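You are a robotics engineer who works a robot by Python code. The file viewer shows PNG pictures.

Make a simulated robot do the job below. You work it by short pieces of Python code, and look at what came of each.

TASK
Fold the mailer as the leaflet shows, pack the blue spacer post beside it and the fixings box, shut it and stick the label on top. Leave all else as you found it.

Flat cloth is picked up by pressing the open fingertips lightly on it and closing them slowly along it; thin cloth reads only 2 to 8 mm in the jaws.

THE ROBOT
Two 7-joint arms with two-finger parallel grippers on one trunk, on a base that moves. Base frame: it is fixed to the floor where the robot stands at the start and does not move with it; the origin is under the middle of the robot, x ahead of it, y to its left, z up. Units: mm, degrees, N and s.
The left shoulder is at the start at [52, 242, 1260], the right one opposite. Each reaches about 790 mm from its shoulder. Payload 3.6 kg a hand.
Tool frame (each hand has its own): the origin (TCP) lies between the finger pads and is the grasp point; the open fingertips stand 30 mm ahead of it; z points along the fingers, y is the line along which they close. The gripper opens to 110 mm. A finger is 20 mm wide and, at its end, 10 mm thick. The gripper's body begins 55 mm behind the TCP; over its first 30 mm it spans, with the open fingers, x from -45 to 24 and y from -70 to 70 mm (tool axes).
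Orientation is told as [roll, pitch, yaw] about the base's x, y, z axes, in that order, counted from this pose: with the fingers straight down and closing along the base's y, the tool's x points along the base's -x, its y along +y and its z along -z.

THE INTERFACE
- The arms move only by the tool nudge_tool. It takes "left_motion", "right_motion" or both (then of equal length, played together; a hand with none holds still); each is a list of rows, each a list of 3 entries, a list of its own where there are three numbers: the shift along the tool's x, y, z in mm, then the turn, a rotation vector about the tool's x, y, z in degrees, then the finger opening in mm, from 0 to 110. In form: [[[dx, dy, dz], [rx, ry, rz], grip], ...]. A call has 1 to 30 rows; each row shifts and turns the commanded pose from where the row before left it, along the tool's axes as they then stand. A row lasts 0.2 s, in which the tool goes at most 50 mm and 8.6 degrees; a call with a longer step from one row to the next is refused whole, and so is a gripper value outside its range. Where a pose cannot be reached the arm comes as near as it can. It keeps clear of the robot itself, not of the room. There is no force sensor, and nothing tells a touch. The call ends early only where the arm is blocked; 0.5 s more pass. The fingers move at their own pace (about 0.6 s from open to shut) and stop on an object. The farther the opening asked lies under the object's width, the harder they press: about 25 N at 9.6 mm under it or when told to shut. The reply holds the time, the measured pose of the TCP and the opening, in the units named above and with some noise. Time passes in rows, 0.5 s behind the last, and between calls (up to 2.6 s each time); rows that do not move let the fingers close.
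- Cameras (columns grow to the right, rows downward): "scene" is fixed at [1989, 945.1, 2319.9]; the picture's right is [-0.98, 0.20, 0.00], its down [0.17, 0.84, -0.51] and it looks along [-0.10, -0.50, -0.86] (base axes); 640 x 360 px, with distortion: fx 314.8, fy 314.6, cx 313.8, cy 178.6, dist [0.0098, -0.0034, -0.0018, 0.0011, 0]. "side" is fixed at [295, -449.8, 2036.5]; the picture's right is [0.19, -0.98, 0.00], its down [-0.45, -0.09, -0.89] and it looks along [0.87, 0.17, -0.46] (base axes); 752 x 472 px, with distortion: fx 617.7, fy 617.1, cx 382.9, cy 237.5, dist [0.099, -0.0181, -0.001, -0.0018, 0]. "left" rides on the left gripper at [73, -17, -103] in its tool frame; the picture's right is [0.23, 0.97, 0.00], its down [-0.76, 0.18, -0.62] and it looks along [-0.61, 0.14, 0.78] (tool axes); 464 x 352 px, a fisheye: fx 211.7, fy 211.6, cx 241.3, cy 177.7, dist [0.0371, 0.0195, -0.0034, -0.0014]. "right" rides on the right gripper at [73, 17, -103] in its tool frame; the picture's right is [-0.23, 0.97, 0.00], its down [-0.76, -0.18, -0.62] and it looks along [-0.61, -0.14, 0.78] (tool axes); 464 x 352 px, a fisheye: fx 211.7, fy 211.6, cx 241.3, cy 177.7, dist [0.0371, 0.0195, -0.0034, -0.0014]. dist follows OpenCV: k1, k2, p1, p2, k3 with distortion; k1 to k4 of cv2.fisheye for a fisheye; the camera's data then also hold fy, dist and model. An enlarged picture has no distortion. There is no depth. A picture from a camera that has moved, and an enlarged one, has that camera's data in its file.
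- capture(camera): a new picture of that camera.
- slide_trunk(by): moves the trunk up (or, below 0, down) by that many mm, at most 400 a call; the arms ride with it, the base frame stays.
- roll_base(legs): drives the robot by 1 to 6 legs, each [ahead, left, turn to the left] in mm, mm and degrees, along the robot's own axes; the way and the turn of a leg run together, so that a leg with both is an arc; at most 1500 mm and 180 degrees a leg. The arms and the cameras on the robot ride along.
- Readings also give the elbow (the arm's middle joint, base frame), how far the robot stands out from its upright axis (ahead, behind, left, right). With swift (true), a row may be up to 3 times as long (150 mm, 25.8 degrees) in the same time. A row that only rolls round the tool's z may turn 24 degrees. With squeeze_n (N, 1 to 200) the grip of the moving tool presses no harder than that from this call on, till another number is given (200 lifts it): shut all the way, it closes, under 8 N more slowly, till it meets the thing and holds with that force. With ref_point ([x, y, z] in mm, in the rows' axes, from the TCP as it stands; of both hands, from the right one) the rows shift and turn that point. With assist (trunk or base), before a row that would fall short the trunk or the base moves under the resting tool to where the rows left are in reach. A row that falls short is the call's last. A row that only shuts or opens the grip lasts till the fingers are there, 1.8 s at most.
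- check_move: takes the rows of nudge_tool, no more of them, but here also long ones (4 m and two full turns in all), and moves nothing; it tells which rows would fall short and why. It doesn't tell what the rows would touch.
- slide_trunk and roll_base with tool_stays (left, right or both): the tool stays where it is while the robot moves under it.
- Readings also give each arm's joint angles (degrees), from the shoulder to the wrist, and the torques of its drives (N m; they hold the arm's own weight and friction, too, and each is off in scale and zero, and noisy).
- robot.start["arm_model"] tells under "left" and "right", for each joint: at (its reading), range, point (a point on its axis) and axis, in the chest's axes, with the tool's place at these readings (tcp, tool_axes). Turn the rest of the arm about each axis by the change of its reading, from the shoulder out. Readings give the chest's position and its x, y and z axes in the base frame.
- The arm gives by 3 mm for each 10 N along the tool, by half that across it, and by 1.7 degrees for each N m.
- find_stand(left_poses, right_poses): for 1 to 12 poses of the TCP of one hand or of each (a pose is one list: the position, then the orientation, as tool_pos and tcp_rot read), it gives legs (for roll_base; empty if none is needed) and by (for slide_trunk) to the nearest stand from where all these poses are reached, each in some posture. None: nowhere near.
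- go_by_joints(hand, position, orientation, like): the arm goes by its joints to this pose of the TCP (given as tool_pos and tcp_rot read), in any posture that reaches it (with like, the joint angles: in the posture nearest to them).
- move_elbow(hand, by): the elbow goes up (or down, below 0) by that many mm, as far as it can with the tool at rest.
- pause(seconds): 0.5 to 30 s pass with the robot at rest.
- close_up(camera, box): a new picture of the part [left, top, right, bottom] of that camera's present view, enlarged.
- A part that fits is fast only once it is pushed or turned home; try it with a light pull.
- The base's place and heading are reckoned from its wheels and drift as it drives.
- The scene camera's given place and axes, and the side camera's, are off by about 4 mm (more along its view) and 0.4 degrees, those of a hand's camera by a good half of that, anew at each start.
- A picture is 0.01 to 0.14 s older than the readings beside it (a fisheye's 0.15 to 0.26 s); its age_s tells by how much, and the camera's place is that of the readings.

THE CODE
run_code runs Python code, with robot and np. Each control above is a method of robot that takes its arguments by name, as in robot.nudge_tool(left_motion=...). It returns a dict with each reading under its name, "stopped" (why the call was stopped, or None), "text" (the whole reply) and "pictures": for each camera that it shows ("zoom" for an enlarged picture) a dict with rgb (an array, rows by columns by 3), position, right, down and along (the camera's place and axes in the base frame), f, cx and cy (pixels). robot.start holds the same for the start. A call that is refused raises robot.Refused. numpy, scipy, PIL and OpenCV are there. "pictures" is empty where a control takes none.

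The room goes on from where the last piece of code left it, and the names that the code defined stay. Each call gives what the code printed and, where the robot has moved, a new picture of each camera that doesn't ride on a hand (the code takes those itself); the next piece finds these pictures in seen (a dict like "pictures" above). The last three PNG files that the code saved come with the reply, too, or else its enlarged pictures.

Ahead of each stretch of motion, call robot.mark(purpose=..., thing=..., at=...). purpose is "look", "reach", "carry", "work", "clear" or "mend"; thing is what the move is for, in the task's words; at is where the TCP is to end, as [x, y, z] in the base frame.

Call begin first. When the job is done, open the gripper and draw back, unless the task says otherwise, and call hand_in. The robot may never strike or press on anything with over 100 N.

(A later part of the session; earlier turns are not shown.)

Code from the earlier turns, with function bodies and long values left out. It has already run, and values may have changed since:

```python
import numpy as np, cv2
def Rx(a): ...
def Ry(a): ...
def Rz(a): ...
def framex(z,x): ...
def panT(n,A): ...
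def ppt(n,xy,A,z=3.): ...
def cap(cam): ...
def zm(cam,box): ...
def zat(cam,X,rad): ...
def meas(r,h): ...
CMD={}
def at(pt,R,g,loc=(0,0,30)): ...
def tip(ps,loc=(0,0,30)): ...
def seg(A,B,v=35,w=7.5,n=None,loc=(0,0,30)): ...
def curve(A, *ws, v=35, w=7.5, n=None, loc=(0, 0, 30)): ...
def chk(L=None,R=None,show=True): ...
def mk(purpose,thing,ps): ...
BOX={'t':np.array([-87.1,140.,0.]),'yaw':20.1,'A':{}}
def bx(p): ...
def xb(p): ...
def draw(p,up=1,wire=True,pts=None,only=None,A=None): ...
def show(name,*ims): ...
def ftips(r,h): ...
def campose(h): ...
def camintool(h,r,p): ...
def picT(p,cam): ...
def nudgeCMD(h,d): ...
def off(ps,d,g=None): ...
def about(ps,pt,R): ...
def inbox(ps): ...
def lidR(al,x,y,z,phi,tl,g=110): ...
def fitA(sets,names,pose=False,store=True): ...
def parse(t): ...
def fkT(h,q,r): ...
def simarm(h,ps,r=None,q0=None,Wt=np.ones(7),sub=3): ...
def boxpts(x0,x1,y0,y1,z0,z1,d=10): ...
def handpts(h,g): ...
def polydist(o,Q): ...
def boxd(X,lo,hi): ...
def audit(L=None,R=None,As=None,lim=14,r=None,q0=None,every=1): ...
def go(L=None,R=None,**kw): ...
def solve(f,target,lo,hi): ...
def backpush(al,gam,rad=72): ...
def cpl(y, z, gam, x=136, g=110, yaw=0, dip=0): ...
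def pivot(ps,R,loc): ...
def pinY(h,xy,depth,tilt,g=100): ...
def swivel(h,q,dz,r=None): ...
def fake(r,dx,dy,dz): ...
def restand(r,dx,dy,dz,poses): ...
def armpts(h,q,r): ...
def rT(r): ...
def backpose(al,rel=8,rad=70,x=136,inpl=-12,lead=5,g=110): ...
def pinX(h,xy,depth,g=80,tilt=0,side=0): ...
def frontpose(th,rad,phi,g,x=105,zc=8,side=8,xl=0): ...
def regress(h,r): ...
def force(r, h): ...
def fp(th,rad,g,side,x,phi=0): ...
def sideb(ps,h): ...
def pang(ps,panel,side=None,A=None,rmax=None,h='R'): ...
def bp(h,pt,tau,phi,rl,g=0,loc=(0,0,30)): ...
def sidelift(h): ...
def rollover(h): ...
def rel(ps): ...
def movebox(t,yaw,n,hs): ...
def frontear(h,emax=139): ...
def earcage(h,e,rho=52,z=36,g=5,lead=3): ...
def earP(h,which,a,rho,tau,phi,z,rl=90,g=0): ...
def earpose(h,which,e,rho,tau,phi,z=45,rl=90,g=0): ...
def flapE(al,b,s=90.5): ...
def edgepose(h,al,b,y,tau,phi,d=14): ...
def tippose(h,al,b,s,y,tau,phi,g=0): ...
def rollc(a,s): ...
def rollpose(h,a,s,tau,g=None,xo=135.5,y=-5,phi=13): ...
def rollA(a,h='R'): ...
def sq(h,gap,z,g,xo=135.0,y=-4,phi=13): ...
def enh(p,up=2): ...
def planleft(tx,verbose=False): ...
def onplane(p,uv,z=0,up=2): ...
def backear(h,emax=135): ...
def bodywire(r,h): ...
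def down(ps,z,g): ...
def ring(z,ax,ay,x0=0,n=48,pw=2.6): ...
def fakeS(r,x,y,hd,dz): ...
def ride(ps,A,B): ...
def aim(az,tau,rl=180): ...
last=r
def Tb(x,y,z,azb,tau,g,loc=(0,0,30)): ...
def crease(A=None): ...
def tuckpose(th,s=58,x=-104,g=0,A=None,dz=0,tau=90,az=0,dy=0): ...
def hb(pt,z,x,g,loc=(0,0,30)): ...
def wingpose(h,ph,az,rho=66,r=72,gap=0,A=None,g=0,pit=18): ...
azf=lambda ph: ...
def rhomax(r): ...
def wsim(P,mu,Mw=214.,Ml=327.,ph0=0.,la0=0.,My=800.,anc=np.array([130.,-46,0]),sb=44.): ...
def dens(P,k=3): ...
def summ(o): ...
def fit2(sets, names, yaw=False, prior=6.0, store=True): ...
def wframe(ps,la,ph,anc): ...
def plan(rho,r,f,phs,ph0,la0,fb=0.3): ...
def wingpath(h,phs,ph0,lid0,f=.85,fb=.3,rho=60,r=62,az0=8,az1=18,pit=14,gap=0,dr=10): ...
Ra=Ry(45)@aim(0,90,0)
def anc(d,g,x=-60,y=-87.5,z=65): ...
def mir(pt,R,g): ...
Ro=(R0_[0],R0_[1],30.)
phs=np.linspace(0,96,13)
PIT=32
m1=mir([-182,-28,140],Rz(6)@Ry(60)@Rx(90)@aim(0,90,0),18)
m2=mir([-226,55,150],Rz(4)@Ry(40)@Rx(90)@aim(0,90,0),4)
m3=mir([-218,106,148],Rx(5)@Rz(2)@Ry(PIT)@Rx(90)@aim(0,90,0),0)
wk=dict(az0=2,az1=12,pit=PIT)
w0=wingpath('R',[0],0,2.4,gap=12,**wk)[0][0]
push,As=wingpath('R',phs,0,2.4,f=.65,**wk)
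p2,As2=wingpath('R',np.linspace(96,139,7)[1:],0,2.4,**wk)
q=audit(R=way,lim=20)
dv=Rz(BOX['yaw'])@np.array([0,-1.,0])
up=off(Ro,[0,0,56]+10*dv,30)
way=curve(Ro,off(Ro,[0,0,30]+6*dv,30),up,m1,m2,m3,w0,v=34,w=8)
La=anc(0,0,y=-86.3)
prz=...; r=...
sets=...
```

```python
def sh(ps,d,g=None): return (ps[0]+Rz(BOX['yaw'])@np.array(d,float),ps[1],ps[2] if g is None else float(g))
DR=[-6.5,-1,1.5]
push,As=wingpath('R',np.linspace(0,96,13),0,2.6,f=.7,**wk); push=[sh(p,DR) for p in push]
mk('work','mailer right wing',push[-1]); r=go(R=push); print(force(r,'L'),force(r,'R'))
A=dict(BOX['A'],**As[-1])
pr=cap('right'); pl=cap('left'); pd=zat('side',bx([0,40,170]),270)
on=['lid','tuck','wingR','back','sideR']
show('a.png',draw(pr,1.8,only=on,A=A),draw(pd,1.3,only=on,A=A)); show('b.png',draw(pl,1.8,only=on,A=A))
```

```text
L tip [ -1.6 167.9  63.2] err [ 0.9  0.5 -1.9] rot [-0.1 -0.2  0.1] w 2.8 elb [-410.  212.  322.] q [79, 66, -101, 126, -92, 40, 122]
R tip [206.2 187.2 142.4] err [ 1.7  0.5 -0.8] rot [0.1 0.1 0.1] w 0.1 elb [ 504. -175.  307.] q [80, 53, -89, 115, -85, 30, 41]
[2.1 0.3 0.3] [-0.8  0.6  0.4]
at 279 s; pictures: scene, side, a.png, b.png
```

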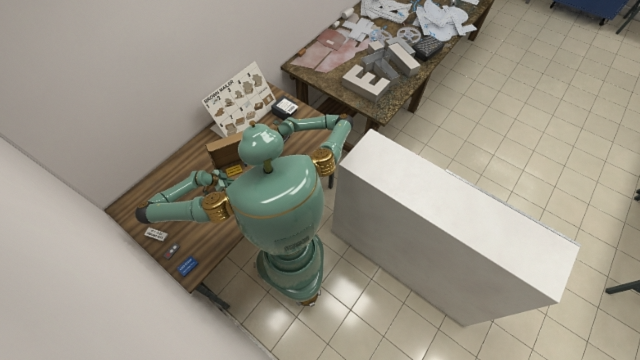

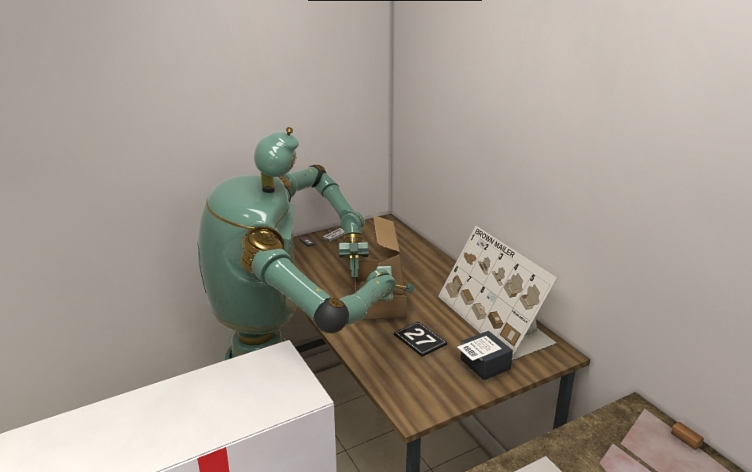

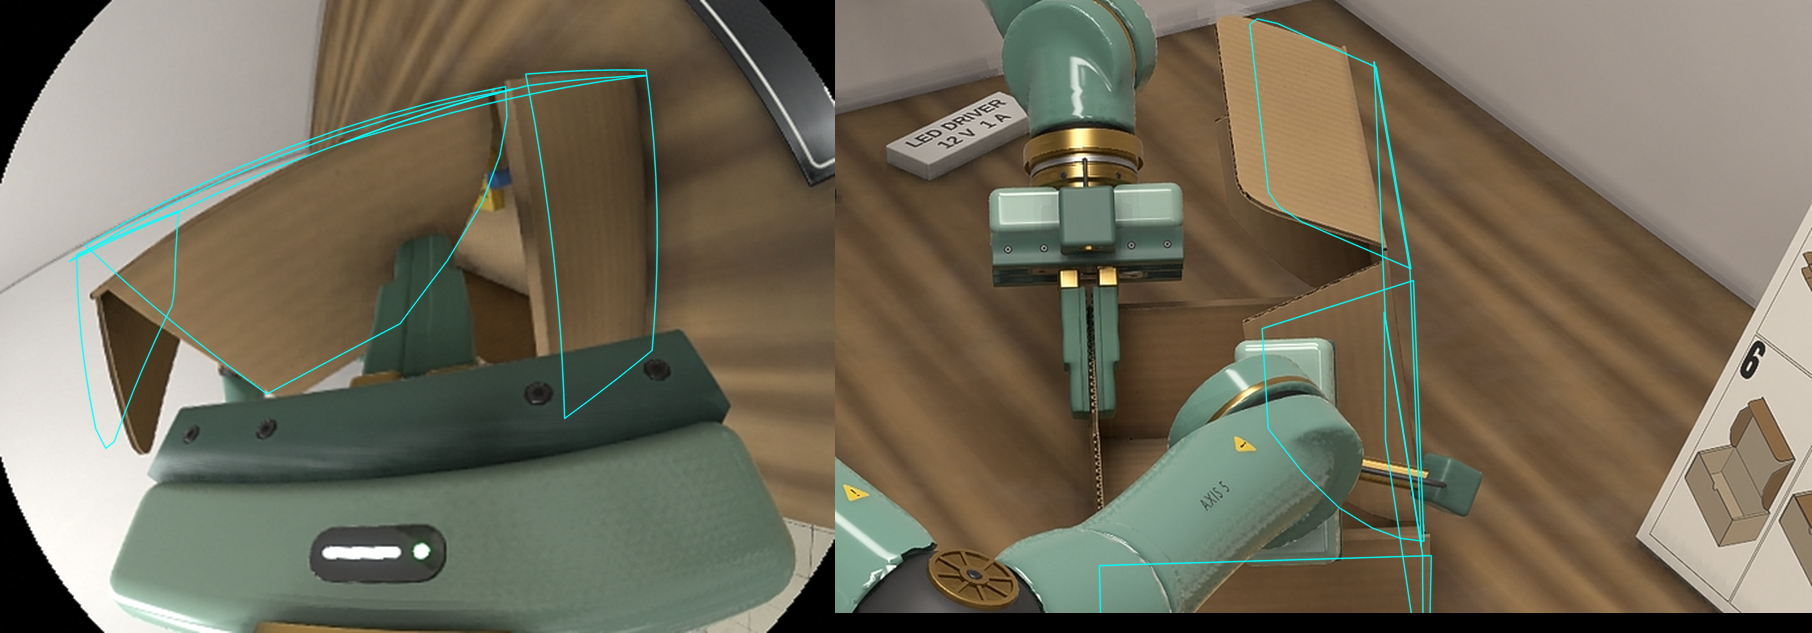

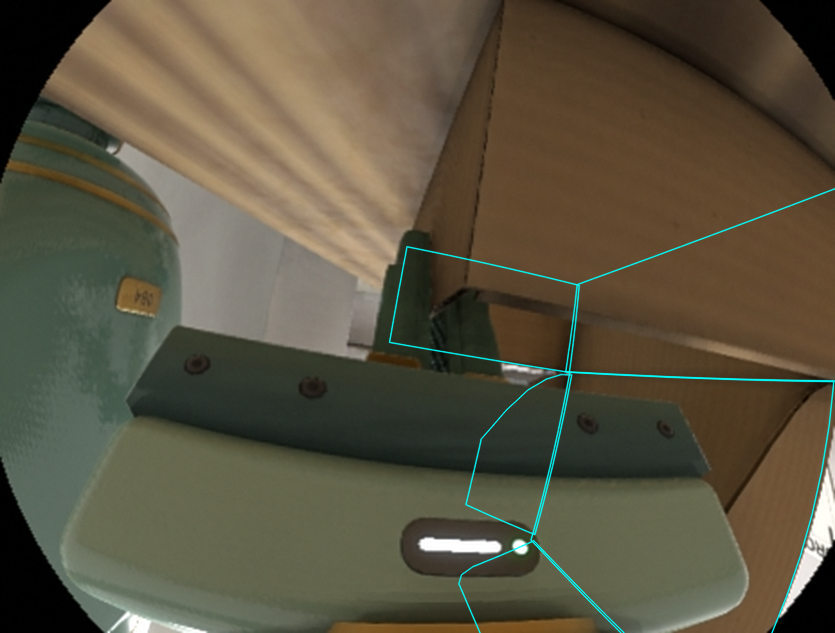

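```python
BOX['A']['wingR']=96
sets=[(pr,1.8,[('lid',(122.5,344.7),(91,296),0),('wingR',(202.2,311),(275,398),0),('sideR',(221.5,88.3),(521,81),0),('sideR',(133,88.3),(642,82),0),('tuck',(118,408),(127,430),0)]),
(pd,1.3,[('lid',(122.5,344.7),(1385-835,247),0),('lid',(-122.5,344.7),(1345-835,48),0),('wingR',(202.2,311),(1243-835,322),0),('sideR',(221.5,88.3),(1430-835,535),0)])]
x=fit2(sets,['lid','wingR'],yaw=False,store=False)
A=dict(BOX['A'],lid=x[0],wingR=x[1]); Rw,tw=panT('wingR',A); P,R=meas(last,'R')
for e in(-1,1): print((xb(P+R@np.array([8.5*e,-8.5,28.5]))-x[2:5]-tw)@Rw-[122.5,175.8,0],(xb(P+R@np.array([8.5*e,8.5,28.5]))-x[2:5]-tw)@Rw-[122.5,175.8,0])
```

```text
{'lid': 5.6, 'wingR': 99.1} shifts [[-8.0, -2.9, 0.8], [-10.1, -3.0, 6.2]] dyaw 0
res [ 0.6 -3.5  5.1  0.  -1.8  1.  -2.6 -3.6 -1.2  6.4 -1.3 -0.5  0.1  0.8  2.6  4.5 -1.6 -2.1 -2.4 -3.1  1.7 -1.7 -0.5  1. ]
[58.2 65.9 -6.7] [ 58.4  51.5 -15.7]
[41.2 65.4 -6.5] [ 41.4  51.  -15.5]
at 279 s; pictures: none, as the robot has not moved
```

```python
p2,As2=wingpath('R',np.linspace(96,132,6)[1:],0,4.5,**wk); p2=[sh(p,DR) for p in p2]
mk('work','mailer right wing',p2[-1]); r=go(R=p2); print(force(r,'L'),force(r,'R'))
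A=dict(BOX['A'],**As2[-1])
pr=cap('right'); pd=zat('side',bx([60,40,190]),200)
show('a.png',draw(pr,2.4,only=on,A=A)); show('b.png',draw(pd,2,only=on,A=A))
```

```text
L tip [ -2.7 168.5  62.4] err [-0.3  0.8 -2.5] rot [-0.1  0.2  1. ] w 2.8 elb [-412.  210.  323.] q [79, 67, -101, 126, -92, 39, 123]
R tip [182.7 210.5 143.4] err [-0.6 -1.3 -1.6] rot [ 0.   0.2 -0.2] w 0.1 elb [ 491. -145.  311.] q [82, 48, -92, 114, -98, 27, 59]
[ 2.8 -1.9  0.3] [-4.3  3.2 -0.3]
at 281 s; pictures: scene, side, a.png, b.png
```

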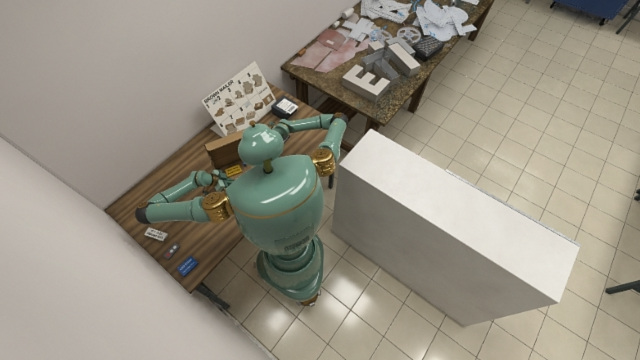

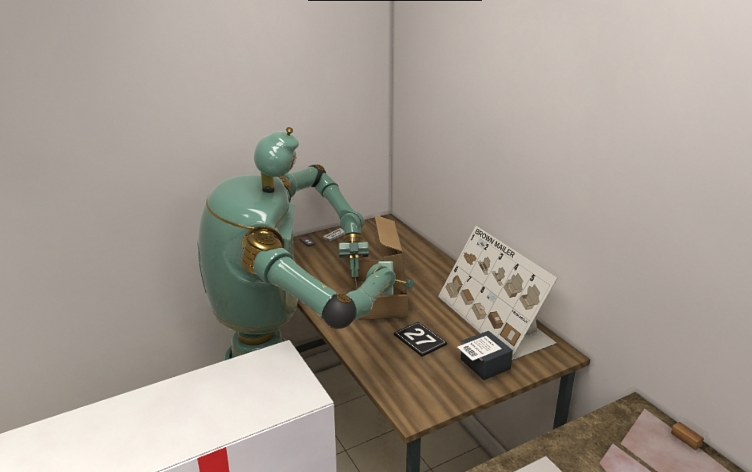

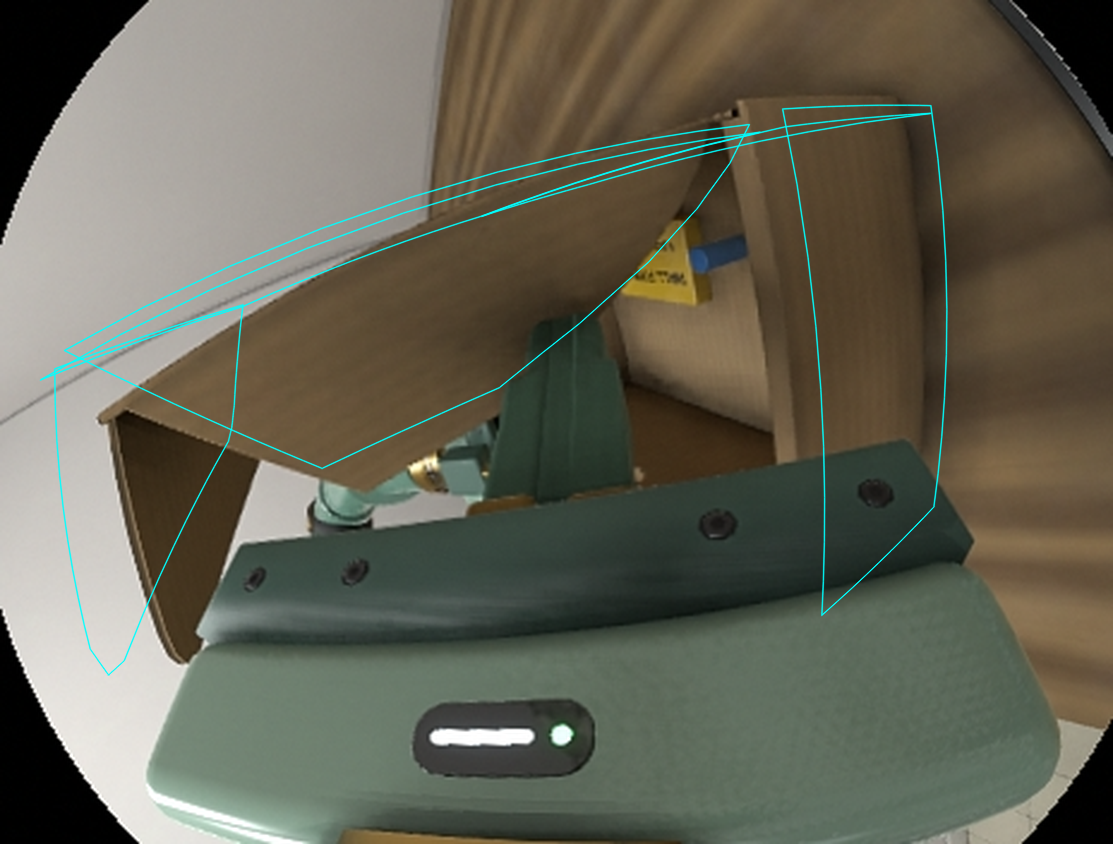

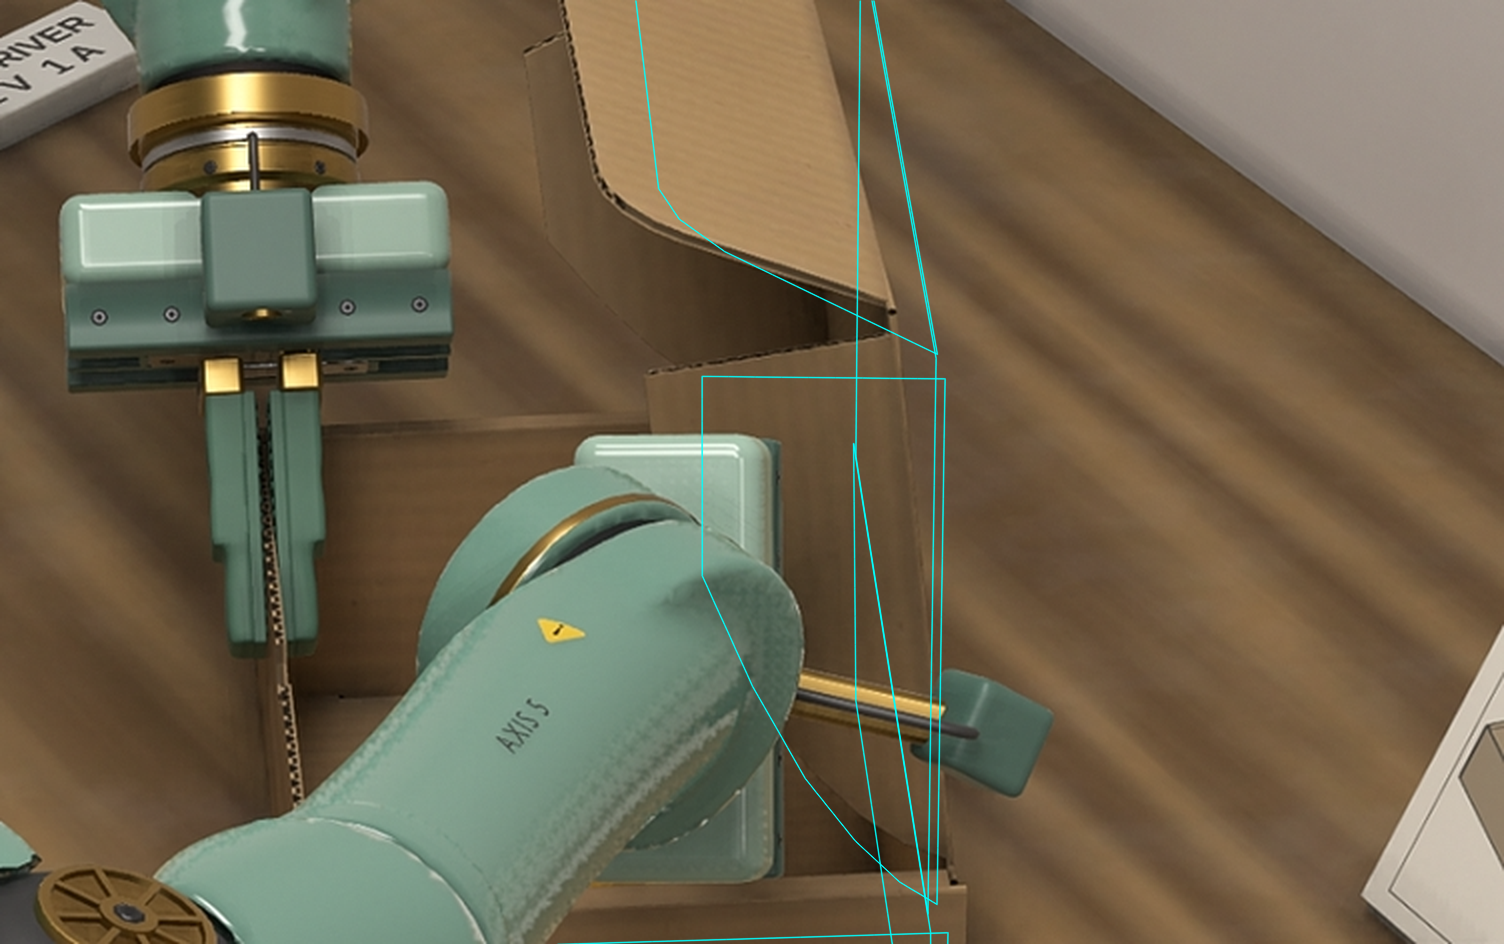

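```python
BOX['A']['wingR']=130
sets=[(pr,2.4,[('lid',(122.5,344.7),(99,416),0),('wingR',(202.2,311),(365,491),0),('sideR',(221.5,88.3),(742,99),0),('sideR',(133,88.3),(895,98),0),('wingR',(122.5,338),(130,412),0)]),
(pd,2,[('lid',(122.5,344.7),(895,313),0),('wingR',(122.5,338),(888,338),0),('wingR',(202.2,311),(647,376),0),('sideR',(221.5,88.3),(966,885),0),('wingL',(-202.2,311),(525,52))])]
x=fit2(sets,['lid','wingR'],yaw=True,store=False)
x=fit2(sets[1:],['lid','wingR'],yaw=True,store=False)
```

```text
{'lid': 5.7, 'wingR': 129.5} shifts [[-12.8, 0.5, 0.6], [-9.4, 2.5, 7.2]] dyaw 2.06
res [ 0.6 -0.  -0.1  0.5 -0.5  0.5  0.8 -0.5 -0.4 -0.4 -2.1  0.1  0.1 -0.4  0.6 -0.2  0.9 -0.4 -1.2  1.3  1.  -0.4 -1.1 -1.6  0.4  1.2]
{'lid': 5.5, 'wingR': 128.8} shifts [[-9.8, 2.3, 6.9]] dyaw 2.08
res [-0.1  0.6  0.1  0.9 -0.8 -0.9  1.1  1.  -0.3 -1.3 -1.6  0.4  1.2]
at 281 s; pictures: none, as the robot has not moved
```

```python
p3,_=wingpath('R',[138,142.5],0,4.5,**wk); ret,_=wingpath('R',[130,115,100,86,74],0,4.5,f=0,fb=0,**wk)
p3=[sh(p,DR) for p in p3]; ret=[sh(p,DR) for p in ret]
mk('work','mailer right wing',p3[-1]); r=go(R=p3+[p3[-1]]+ret); print(force(r,'L'),force(r,'R'))
A=dict(BOX['A'],wingR=90,lid=3)
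pr=cap('right'); pd=zat('side',bx([60,40,190]),200)
show('a.png',draw(pr,2.4,only=on,A=A)); show('b.png',draw(pd,2,only=on,A=A))
pc=zat('scene',bx([0,40,150]),260); show('c.png',draw(pc,2,wire=False))
```

```text
L tip [ -0.7 168.1  61.4] err [ 1.9  0.7 -3.5] rot [0.  0.2 0.2] w 2.8 elb [-410.  213.  324.] q [80, 66, -101, 126, -92, 40, 123]
R tip [229.  181.3 139.4] err [ 1.  -0.9 -1.3] rot [0.  0.1 0.3] w 0.1 elb [ 506. -186.  306.] q [78, 55, -87, 112, -77, 35, 28]
[ 0.4  0.  -0.3] [ 1.5 -0.8  0.4]
at 283 s; pictures: scene, side, a.png, b.png, c.png
```

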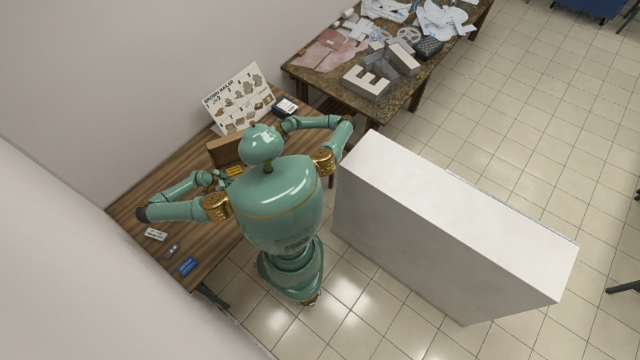

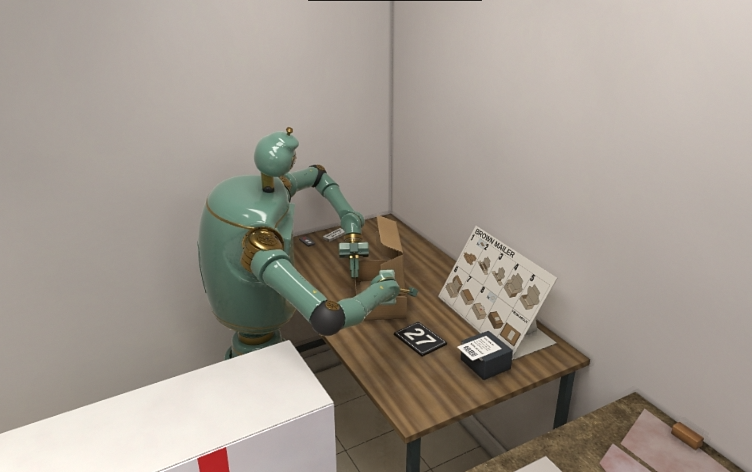

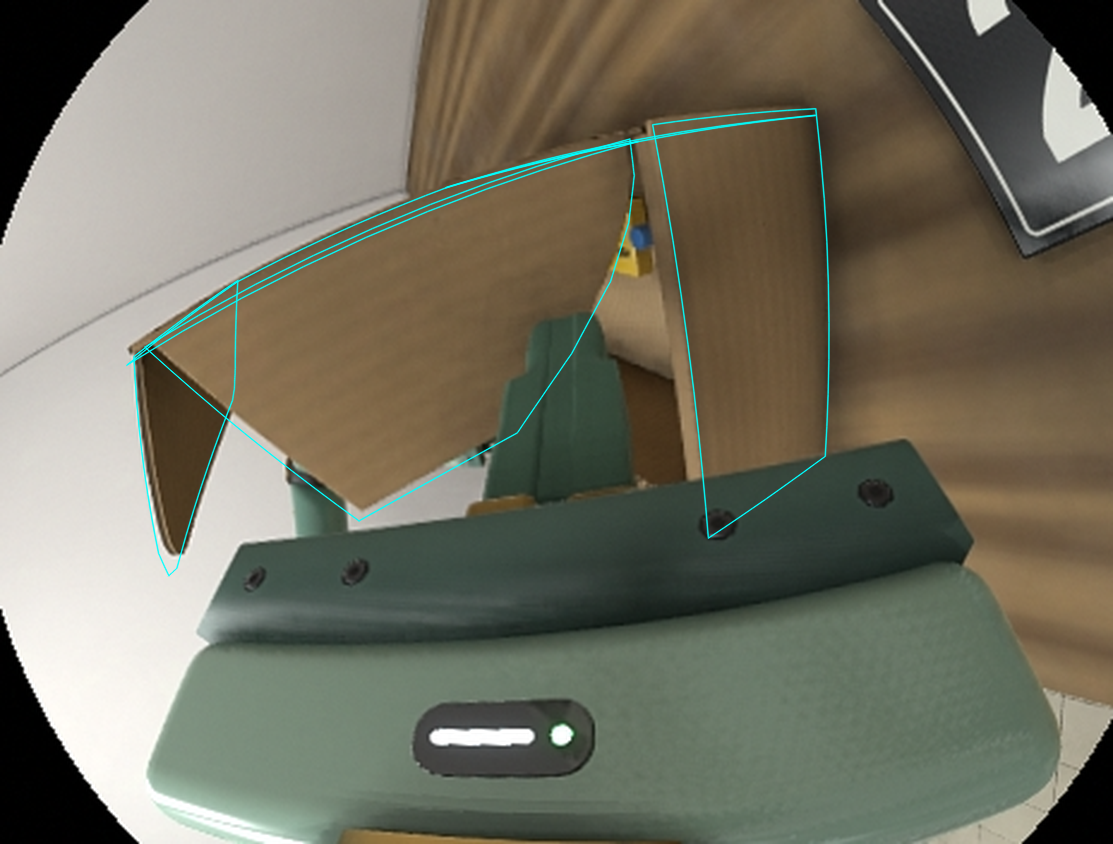

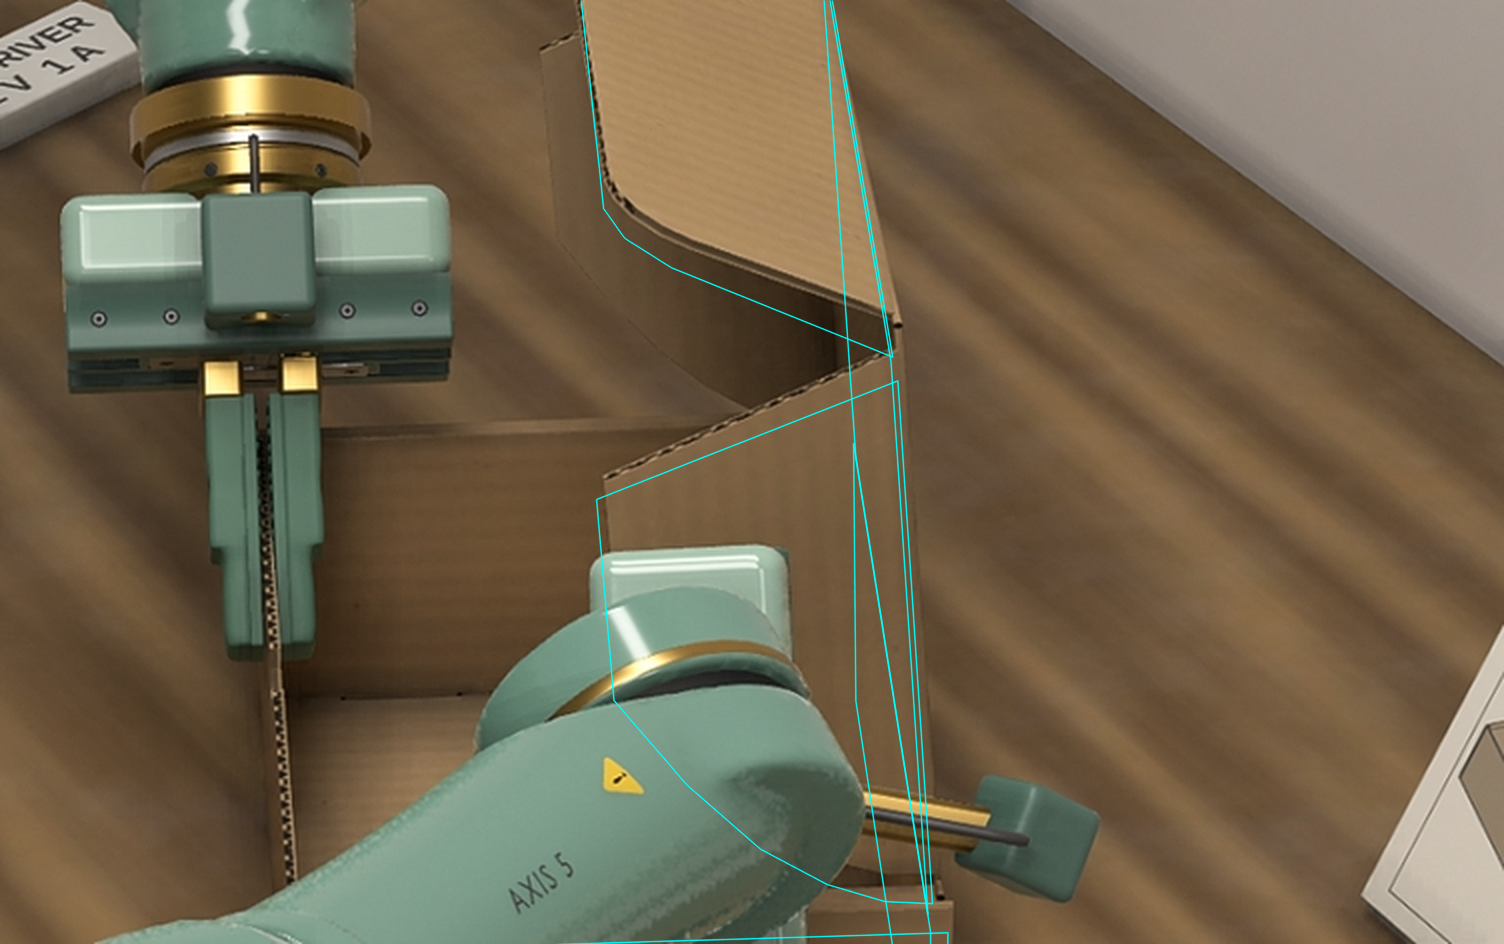

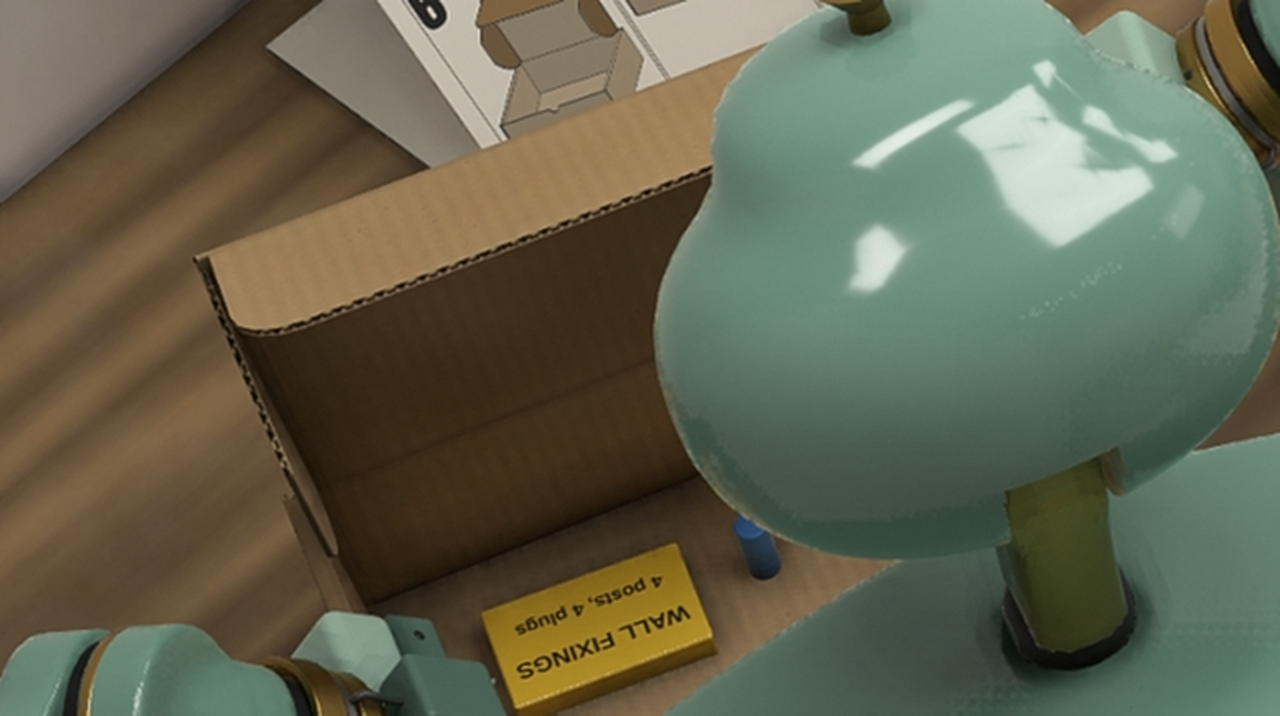

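```python
BOX['A']['wingR']=90
sets=[(pr,2.4,[('lid',(122.5,344.7),(129,349),0),('wingR',(202.2,311),(364,512),0),('sideR',(221.5,88.3),(648,121),0),('sideR',(133,88.3),(812,108),0),('wingR',(122.5,338),(157,346),0)]),
(pd,2,[('lid',(122.5,344.7),(902,326),0),('wingR',(122.5,338),(895,353),0),('wingR',(202.2,311),(604,480),0),('sideR',(221.5,88.3),(953,902),0),('wingL',(-202.2,311),(540,51))])]
x=fit2(sets,['lid','wingR'],yaw=True,store=False)
x=fit2(sets[1:],['lid','wingR'],yaw=True,store=False)
x=fit2([(pc,2,[('lid',(-122.5,344.7),(195,260)),('wingL',(-202.2,311),(288,472)),('wingL',(-202.2,250),(333,556)),('sideL',(-221.5,88.3),(284,497),0),('base',(-125.4,85.5),(368,608),3)])],['lid','wingL'],store=False)
```

```text
{'lid': 3.6, 'wingR': 90.6} shifts [[-4.5, -1.3, -1.5], [-7.6, 0.1, 4.4]] dyaw 1.11
res [ 1.3  0.4  0.2  0.9  0.4  0.2 -0.6 -0.9 -1.2 -0.6 -0.8 -0.2 -0.2 -0.   0.6  0.9  0.4 -1.3 -0.8  0.6  0.8 -0.2 -0.7 -1.3  0.   0.7]
{'lid': 3.6, 'wingR': 88.8} shifts [[-7.8, 0.1, 4.6]] dyaw 1.11
res [-0.1  0.3  0.8  0.1 -1.1  0.2  0.6  0.5 -0.2 -0.9 -1.3  0.   0.8]
{'lid': 2.2, 'wingL': 90.9} shifts [[-13.6, -4.3, -1.4]] dyaw 0
res [ 1.1 -0.5  0.6  0.3 -0.6 -0.4  0.3  0.1 -1.1  0.3 -2.3 -0.7 -0.2]
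at 283 s; pictures: none, as the robot has not moved
```

```python
pa=bx([-75,-87,0]); BOX['yaw']=-25.8; BOX['t']=BOX['t']+pa-bx([-75,-87,0]); BOX['A'].update(lid=3.2,wingR=90,wingL=90,back=90.7)
DR=[-4,-1.5,0]
TIPC=np.array([[x,y,28.5] for x in(-8.5,8.5) for y in(-8.5,8.5)])
def touch(p,n,R,gap=0,g=0):
    # closed fingertips touching a face with outward normal n; the tip's middle lies over p
    d=((TIPC-[0,0,28.5])@R.T@n).min()
    c=TIPC[np.argmin(TIPC@R.T@n)]
    return at(np.array(p)+n*(1.5+gap),R,g,c)
def lidA(lam,th=None): 
    A=dict(BOX['A']); A['lid']=lam+90-A['back']
    if th is not None: A['tuck']=th
    return A
def lidpose(lam,r=60,x=50,gap=0,d0=(-.68,-.47,-.57),k=1.):
    A=lidA(lam); Rl,tl=panT('lid',A); R=Rx(lam*k)@framex(d0,[0,1,0])
    return sh(inbox(touch(ppt('lid',(x,175.8+r),A,0),-Rl[:,2],R,gap)),DR)
d0=(-.74,-.45,-.50)
l0=lidpose(4,r=92,x=55,gap=10,d0=d0)
m1=sh(hb([156,66,152],[-.83,-.08,-.55],[0,1,0],0),DR)
m2=sh(hb([138,110,170],[-.80,-.28,-.53],[0,1,0],0),DR)
way=curve(CMD['R'],m1,m2,l0,v=30)
lams=np.array([4,10,16,22,28,34,40,45,50.]); rs=np.interp(lams,[4,50],[90,62])
push=[lidpose(l,r=r_,x=55,d0=d0) for l,r_ in zip(lams,rs)]
l2=[56,62,68,75,82,90]; push2=[lidpose(l,r=60,x=55,d0=d0) for l in l2]
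q=audit(R=way,lim=16); q2=audit(R=push+push2,As=[lidA(l) for l in lams]+[lidA(l,100) for l in l2],q0=q,lim=16)
print([xb(tip(p)).round().tolist() for p in way+push]); print([(s[1].round().tolist(),s[0].round().tolist()) for s in simarm('R',way+push+push2)][::3])
c=chk(R=way+push+push2)
```

```text
7 rows; near: L fing-front 0@0, L fing-topL 15@0, L fing-inL 15@0, L body-wingL 15@0, R fing-lid 8@6, R fing-wingR 14@2
  R q end [90, 12, -90, 46, -67, 99, -22] margin [80, 35, 57, 43, 95, 65, 149] min|j6| 50 maxdq 15 err 0.0 0.0 elb [375.  10. 331.]
15 rows; near: L fing-front 0@0, L fing-lid 0@12, L fing-tuck 0@9, L fing-wingL 0@9, L fing-topL 15@0, L fing-inL 15@0, L body-lid 0@9, L body-tuck 0@8, L body-wingL 0@4, R fing-lid 0@0, R body-lid 7@2, R body-tuck 12@2, R body-wingR 9@0, R body-sideR 11@14, R body-topR 9@14, R body-inR 11@14, R arm-cab -9@14
  R q end [40, 33, -59, 120, -164, 49, 3] margin [80, 37, 51, 24, 0, 68, 135] min|j6| 33 maxdq 34 err 0.0 0.0 elb [ 407. -178.  150.]
[[151.0, 46.0, 146.0], [152.0, 65.0, 152.0], [143.0, 89.0, 163.0], [134.0, 109.0, 170.0], [118.0, 115.0, 172.0], [88.0, 112.0, 173.0], [51.0, 99.0, 174.0], [51.0, 89.0, 171.0], [51.0, 81.0, 167.0], [42.0, 70.0, 177.0], [51.0, 68.0, 158.0], [51.0, 62.0, 153.0], [51.0, 58.0, 147.0], [51.0, 55.0, 141.0], [51.0, 52.0, 136.0], [51.0, 51.0, 131.0]]
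[([499.0, -164.0, 308.0], [79.0, 51.0, -84.0, 101.0, -69.0, 50.0, 13.0]), ([441.0, -49.0, 326.0], [89.0, 28.0, -87.0, 60.0, -66.0, 91.0, -16.0]), ([375.0, 10.0, 331.0], [90.0, 12.0, -90.0, 46.0, -67.0, 99.0, -22.0]), ([419.0, -24.0, 332.0], [90.0, 22.0, -87.0, 71.0, -70.0, 78.0, -8.0]), ([449.0, -59.0, 322.0], [88.0, 30.0, -88.0, 89.0, -79.0, 59.0, -2.0]), ([463.0, -79.0, 320.0], [87.0, 35.0, -92.0, 102.0, -94.0, 43.0, 8.0]), ([471.0, -98.0, 306.0], [84.0, 38.0, -96.0, 112.0, -129.0, 33.0, 30.0]), ([407.0, -178.0, 150.0], [40.0, 33.0, -59.0, 120.0, -164.0, 49.0, 3.0])]
check(22 rows): every row is in reach
at 283 s; pictures: scene, side
```

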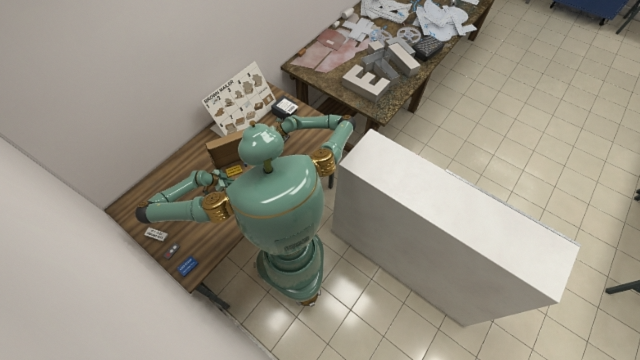

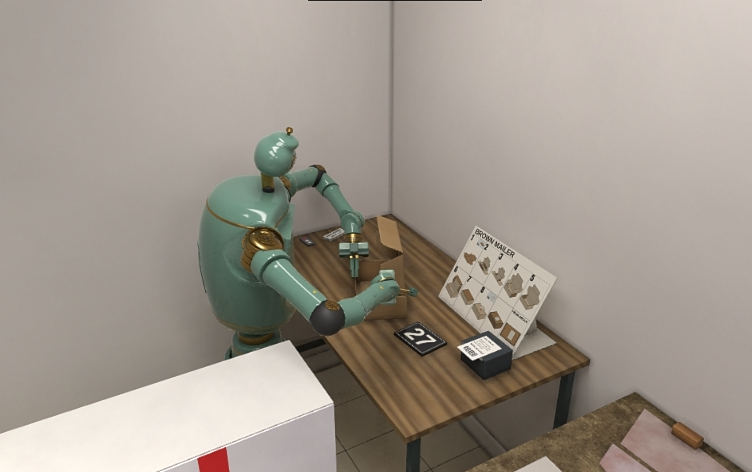

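```python
def touch(p,n,R,gap=0,g=0):
    h=(TIPC@R.T@n); w=np.exp(-(h-h.min())/0.8); c=(TIPC*w[:,None]).sum(0)/w.sum()
    return at(np.array(p)+n*(1.5+gap+(c@R.T@n-h.min())),R,g,c)
d0=(-.73,-.48,-.49); KK=.42
def lp(lam,r,x=52,gap=0): return lidpose(lam,r=r,x=x,gap=gap,d0=d0,k=KK)
l0=lp(4,92,gap=10)
way=curve(CMD['R'],m1,m2,l0,v=30)
push=[lp(l,r_) for l,r_ in zip(lams,rs)]; push2=[lp(l,62) for l in l2]
def tp(lam,th,s,x=40,gap=0,d=(.80,.42,-.43),cam=(0,0,-1)):
    A=lidA(lam,th); Rl,tl=panT('tuck',A)
    return inbox(touch(ppt('tuck',(x,344.7+s),A,0),-Rl[:,2],framex(d,cam),gap))
Lo=anc(0,34); Lup=anc(50,34)
for d,cam in [((.80,.42,-.43),(0,0,-1)),((.80,.42,-.43),(0,-1,0)),((.72,.42,-.55),(0,0,-1))]:
    kk=dict(d=d,cam=cam)
    w1=hb([-92,-140,135],np.array(d)*.5+Ra[:,2]*.5,np.array(cam)*.5+np.array([0,0,-.5]),10)
    w2=hb([-10,-160,185],d,cam,0)
    pre=tp(50,60,60,gap=12,**kk)
    Lway=curve(Lo,Lup,w1,w2,pre,v=34)
    ths=np.linspace(60,105,7); Lp=[tp(50,t,s,**kk) for t,s in zip(ths,np.linspace(58,50,7))]
    Lp2=[tp(l,106,48,**kk) for l in (56,62,68)]
    print(d,cam)
    q=audit(L=Lway,R=[push[3]]*3+push[3:],As=[lidA(l) for l in [22]*3+list(lams[3:])],lim=14,q0={'R':np.array([90.,22,-87,71,-70,78,-8])})
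    q2=audit(L=Lp+Lp2,R=[push[-1]]*7+push2[:3],As=[lidA(50,t) for t in ths]+[lidA(l,106) for l in(56,62,68)],q0=q,lim=14)
print([(s[1].round().tolist(),s[0].round().tolist()) for s in simarm('R',way+push+push2)][::3])
c=chk(R=way+push+push2)
```

```text
(0.8, 0.42, -0.43) (0, 0, -1)
10 rows; near: L fing-front 13@1, L fing-tuck 11@9, L body-wingL 5@0, L body-chest 4@7, L arm-wall -22@4, R fing-lid 0@0
  L q end [107, 48, -127, 144, -3, -35, 103] margin [63, 57, 18, 0, 78, 120, 46] min|j6| 5 maxdq 32 err 67.3 7.5 elb [-322.  264.  391.]
  R q end [86, 25, -88, 80, -73, 70, -6] margin [81, 41, 59, 62, 91, 78, 160] min|j6| 70 maxdq 4 err 0.0 0.0 elb [428. -38. 313.]
10 rows; near: L fing-front 1@9, L fing-tuck 0@0, L body-lid 0@8, L body-tuck 0@6, R fing-lid 0@0
  L q end [91, 48, -131, 139, -20, -43, 107] margin [64, 70, 16, 0, 144, 121, 65] min|j6| 37 maxdq 5 err 34.4 2.9 elb [-322.  259.  328.]
  R q end [85, 28, -89, 88, -78, 61, -1] margin [84, 48, 58, 56, 86, 94, 166] min|j6| 60 maxdq 3 err 0.0 0.0 elb [439. -52. 308.]
(0.8, 0.42, -0.43) (0, -1, 0)
17 rows; near: L fing-front 13@2, L fing-tuck 11@16, L body-tuck 10@16, L body-wingL 7@0, L body-chest 33@14, L cam-chest -26@14, L arm-wall -25@8, R fing-lid 0@0
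  L q end [-61, 130, 49, 144, 8, -26, 172] margin [5, 17, 46, 0, 78, 118, 0] min|j6| 1 maxdq 86 err 72.6 8.4 elb [-332.  256.  434.]
  R q end [86, 25, -88, 80, -73, 70, -6] margin [81, 41, 59, 62, 91, 78, 160] min|j6| 70 maxdq 4 err 0.0 0.0 elb [428. -38. 313.]
10 rows; near: L fing-front 10@9, L fing-tuck 0@0, L body-front 12@9, L body-lid 12@9, L body-tuck 0@0, L cam-chest -2@0, R fing-lid 0@0
  L q end [-63, 130, 41, 144, 1, -29, 172] margin [3, 17, 99, 0, 157, 134, 0] min|j6| 26 maxdq 1 err 54.6 9.2 elb [-337.  256.  421.]
  R q end [85, 28, -89, 88, -78, 61, -1] margin [84, 48, 58, 56, 86, 94, 166] min|j6| 60 maxdq 3 err 0.0 0.0 elb [439. -52. 308.]
(0.72, 0.42, -0.55) (0, 0, -1)
9 rows; near: L fing-front 13@1, L fing-tuck 11@8, L body-wingL 7@0, L body-chest -1@6, L arm-wall -16@3, R fing-lid 0@0
  L q end [109, 77, -135, 144, -82, 2, 143] margin [60, 59, 12, 0, 70, 119, 29] min|j6| 2 maxdq 18 err 98.4 16.5 elb [-455.  180.  375.]
  R q end [86, 25, -88, 80, -73, 70, -6] margin [81, 41, 59, 62, 91, 78, 160] min|j6| 70 maxdq 4 err 0.0 0.0 elb [428. -38. 313.]
10 rows; near: L fing-front 0@9, L fing-tuck 0@0, L body-lid 0@8, L body-tuck 0@8, L arm-wall 19@0, R fing-lid 0@0
  L q end [110, 31, -147, 142, 140, 57, -83] margin [46, 53, 0, 0, 7, 107, 26] min|j6| 1 maxdq 232 err 93.2 17.3 elb [-235.  277.  408.]
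  R q end [85, 28, -89, 88, -78, 61, -1] margin [84, 48, 58, 56, 86, 94, 166] min|j6| 60 maxdq 3 err 0.0 0.0 elb [439. -52. 308.]
[([499.0, -163.0, 308.0], [80.0, 51.0, -84.0, 101.0, -69.0, 51.0, 12.0]), ([436.0, -43.0, 327.0], [89.0, 27.0, -88.0, 57.0, -66.0, 93.0, -18.0]), ([351.0, 25.0, 335.0], [91.0, 7.0, -91.0, 37.0, -67.0, 107.0, -26.0]), ([393.0, -3.0, 328.0], [90.0, 16.0, -88.0, 59.0, -67.0, 91.0, -14.0]), ([416.0, -25.0, 320.0], [88.0, 22.0, -88.0, 72.0, -70.0, 79.0, -9.0]), ([427.0, -38.0, 313.0], [86.0, 25.0, -88.0, 80.0, -73.0, 70.0, -6.0]), ([439.0, -53.0, 308.0], [85.0, 28.0, -89.0, 88.0, -78.0, 61.0, -1.0]), ([447.0, -65.0, 300.0], [83.0, 31.0, -92.0, 95.0, -86.0, 51.0, 3.0])]
check(22 rows): every row is in reach
at 283 s; pictures: scene, side
```

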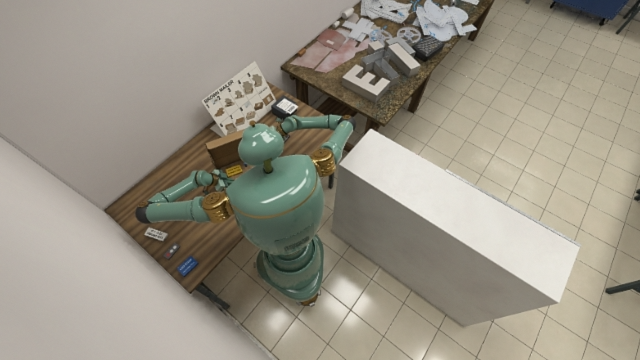

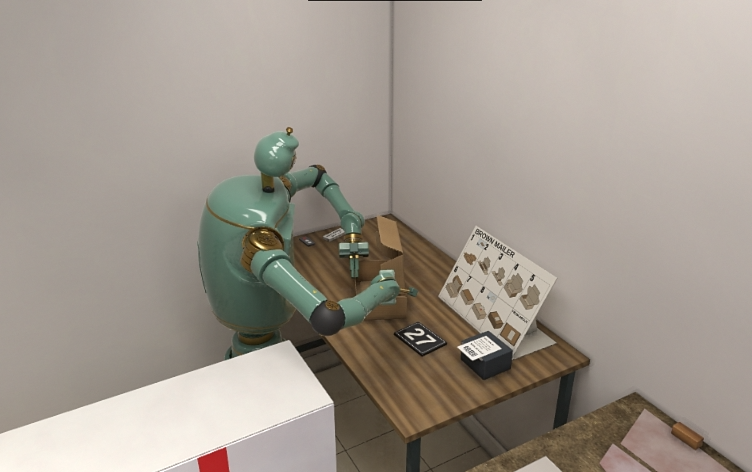

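```python
for d,cam in [((.18,.27,-.94),(-1,0,0)),((.10,.25,-.96),(-.7,.7,0)),((.18,.2,-.96),(0,1,0))]:
    kk=dict(d=d,cam=cam,x=30)
    w1=hb([-66,-96,160],np.array(d)*.5+Ra[:,2]*.5,np.array(cam)*.5+np.array([-.5,0,0]),12)
    w2=hb([20,-112,250],d,cam,0)
    pre=tp(50,60,60,gap=12,**kk)
    Lway=curve(Lo,anc(44,34),w1,w2,v=34)
    ths=np.linspace(60,105,7); Lp=[tp(50,t,s,**kk) for t,s in zip(ths,np.linspace(58,50,7))]
    Lp2=[tp(l,106,48,**kk) for l in (56,62,68)]
    print('==',d,cam)
    q=audit(L=Lway,R=way,lim=14)
    q1=audit(L=[w2]*9+seg(w2,pre),R=push,As=[lidA(l) for l in lams],q0=q,lim=14)
    q2=audit(L=Lp+Lp2,R=[push[-1]]*7+push2[:3],As=[lidA(50,t) for t in ths]+[lidA(l,106) for l in(56,62,68)],q0=q1,lim=14)
    c=chk(L=Lway+seg(w2,pre)+Lp+Lp2)
```

```text
== (0.18, 0.27, -0.94) (-1, 0, 0)
8 rows; near: L fing-topL 14@0, L fing-inL 14@0, L body-chest 26@7, L arm-wall 33@1, L arm-chest 23@7, R fing-lid 8@6, R fing-wingR 13@2
  L q end [117, 29, -86, 140, -120, 99, 172] margin [45, 52, 38, 1, 44, 65, 0] min|j6| 44 maxdq 16 err 11.3 1.3 elb [-219.  266.  469.]
  R q end [91, 7, -91, 37, -67, 107, -26] margin [79, 30, 56, 35, 95, 57, 146] min|j6| 51 maxdq 15 err 0.0 0.0 elb [351.  25. 335.]
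11 rows; near: L fing-tuck 12@10, L body-chest 26@0, L arm-chest 21@9, R fing-lid 0@0, R body-lid 13@0
  L q end [103, 24, -88, 140, -138, 106, 172] margin [53, 47, 59, 3, 26, 58, 0] min|j6| 98 maxdq 9 err 0.0 0.0 elb [-187.  276.  398.]
  R q end [86, 25, -88, 80, -73, 70, -6] margin [79, 33, 57, 42, 91, 62, 150] min|j6| 70 maxdq 8 err 0.0 0.0 elb [427. -38. 313.]
10 rows; near: L fing-front 11@9, L fing-lid 12@9, L fing-tuck 0@0, L arm-chest 32@0, R fing-lid 0@0
  L q end [93, 26, -100, 135, -152, 97, 171] margin [68, 48, 47, 5, 12, 59, 1] min|j6| 97 maxdq 3 err 0.0 0.0 elb [-198.  275.  342.]
  R q end [85, 28, -89, 88, -78, 61, -1] margin [84, 48, 58, 56, 86, 94, 166] min|j6| 60 maxdq 3 err 0.0 0.0 elb [439. -53. 308.]
check(20 rows): left hand would fall short: row 4, 5, 6, 7, 8 (row 4: joint 4 at its end (1 is at the shoulder); short by 4.0 mm and 1.0 degrees; another posture of the arm reaches the last pose; with assist the robot looks for a place from which the rows are in reach)
== (0.1, 0.25, -0.96) (-0.7, 0.7, 0)
10 rows; near: L arm-wall 34@1, L arm-chest 29@9, R fing-lid 8@6, R fing-wingR 13@2
  L q end [127, 26, -94, 137, -111, 93, 130] margin [43, 49, 47, 0, 46, 71, 40] min|j6| 44 maxdq 10 err 3.5 0.4 elb [-207.  249.  512.]
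  R q end [91, 7, -91, 37, -67, 107, -26] margin [79, 30, 56, 35, 95, 57, 146] min|j6| 51 maxdq 15 err 0.0 0.0 elb [351.  25. 335.]
11 rows; near: L fing-tuck 12@10, L arm-chest 26@9, R fing-lid 0@0, R body-lid 13@0
  L q end [120, 20, -102, 137, -122, 89, 138] margin [43, 43, 45, 7, 42, 71, 34] min|j6| 88 maxdq 5 err 0.0 0.0 elb [-172.  258.  480.]
  R q end [86, 25, -88, 80, -73, 70, -6] margin [79, 33, 57, 42, 91, 62, 150] min|j6| 70 maxdq 8 err 0.0 0.0 elb [427. -38. 313.]
10 rows; near: L fing-front 11@9, L fing-lid 12@9, L fing-tuck 0@0, R fing-lid 0@0
  L q end [110, 19, -114, 133, -138, 83, 142] margin [51, 42, 33, 7, 26, 76, 30] min|j6| 82 maxdq 3 err 0.0 0.0 elb [-162.  269.  422.]
  R q end [85, 28, -89, 88, -78, 61, -1] margin [84, 48, 58, 56, 86, 94, 166] min|j6| 60 maxdq 3 err 0.0 0.0 elb [439. -53. 308.]
check(22 rows): left hand would fall short: row 7 (row 7: joint 4 at its end (1 is at the shoulder); short by 23.0 mm and 7.0 degrees; another posture of the arm reaches the last pose; with assist the robot looks for a place from which the rows are in reach)
== (0.18, 0.2, -0.96) (0, 1, 0)
15 rows; near: L arm-wall 33@1, R fing-lid 8@6, R fing-wingR 13@2
  L q end [124, 30, -93, 138, -109, 89, 84] margin [46, 53, 48, 1, 49, 75, 57] min|j6| 44 maxdq 6 err 0.0 0.0 elb [-229.  257.  496.]
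  R q end [91, 7, -91, 37, -67, 107, -26] margin [79, 30, 56, 35, 95, 57, 146] min|j6| 51 maxdq 15 err 0.0 0.0 elb [351.  25. 335.]
11 rows; near: L fing-tuck 11@10, R fing-lid 0@0, R body-lid 13@0
  L q end [117, 24, -100, 138, -121, 85, 92] margin [46, 47, 47, 6, 43, 75, 80] min|j6| 84 maxdq 5 err 0.0 0.0 elb [-193.  265.  466.]
  R q end [86, 25, -88, 80, -73, 70, -6] margin [79, 33, 57, 42, 91, 62, 150] min|j6| 70 maxdq 8 err 0.0 0.0 elb [427. -38. 313.]
10 rows; near: L fing-front 11@9, L fing-tuck 0@0, R fing-lid 0@0
  L q end [107, 24, -112, 133, -135, 78, 93] margin [54, 47, 35, 7, 29, 80, 79] min|j6| 78 maxdq 3 err 0.0 0.0 elb [-189.  275.  409.]
  R q end [85, 28, -89, 88, -78, 61, -1] margin [84, 48, 58, 56, 86, 94, 166] min|j6| 60 maxdq 3 err 0.0 0.0 elb [439. -53. 308.]
check(27 rows): every row is in reach
at 283 s; pictures: scene, side
```

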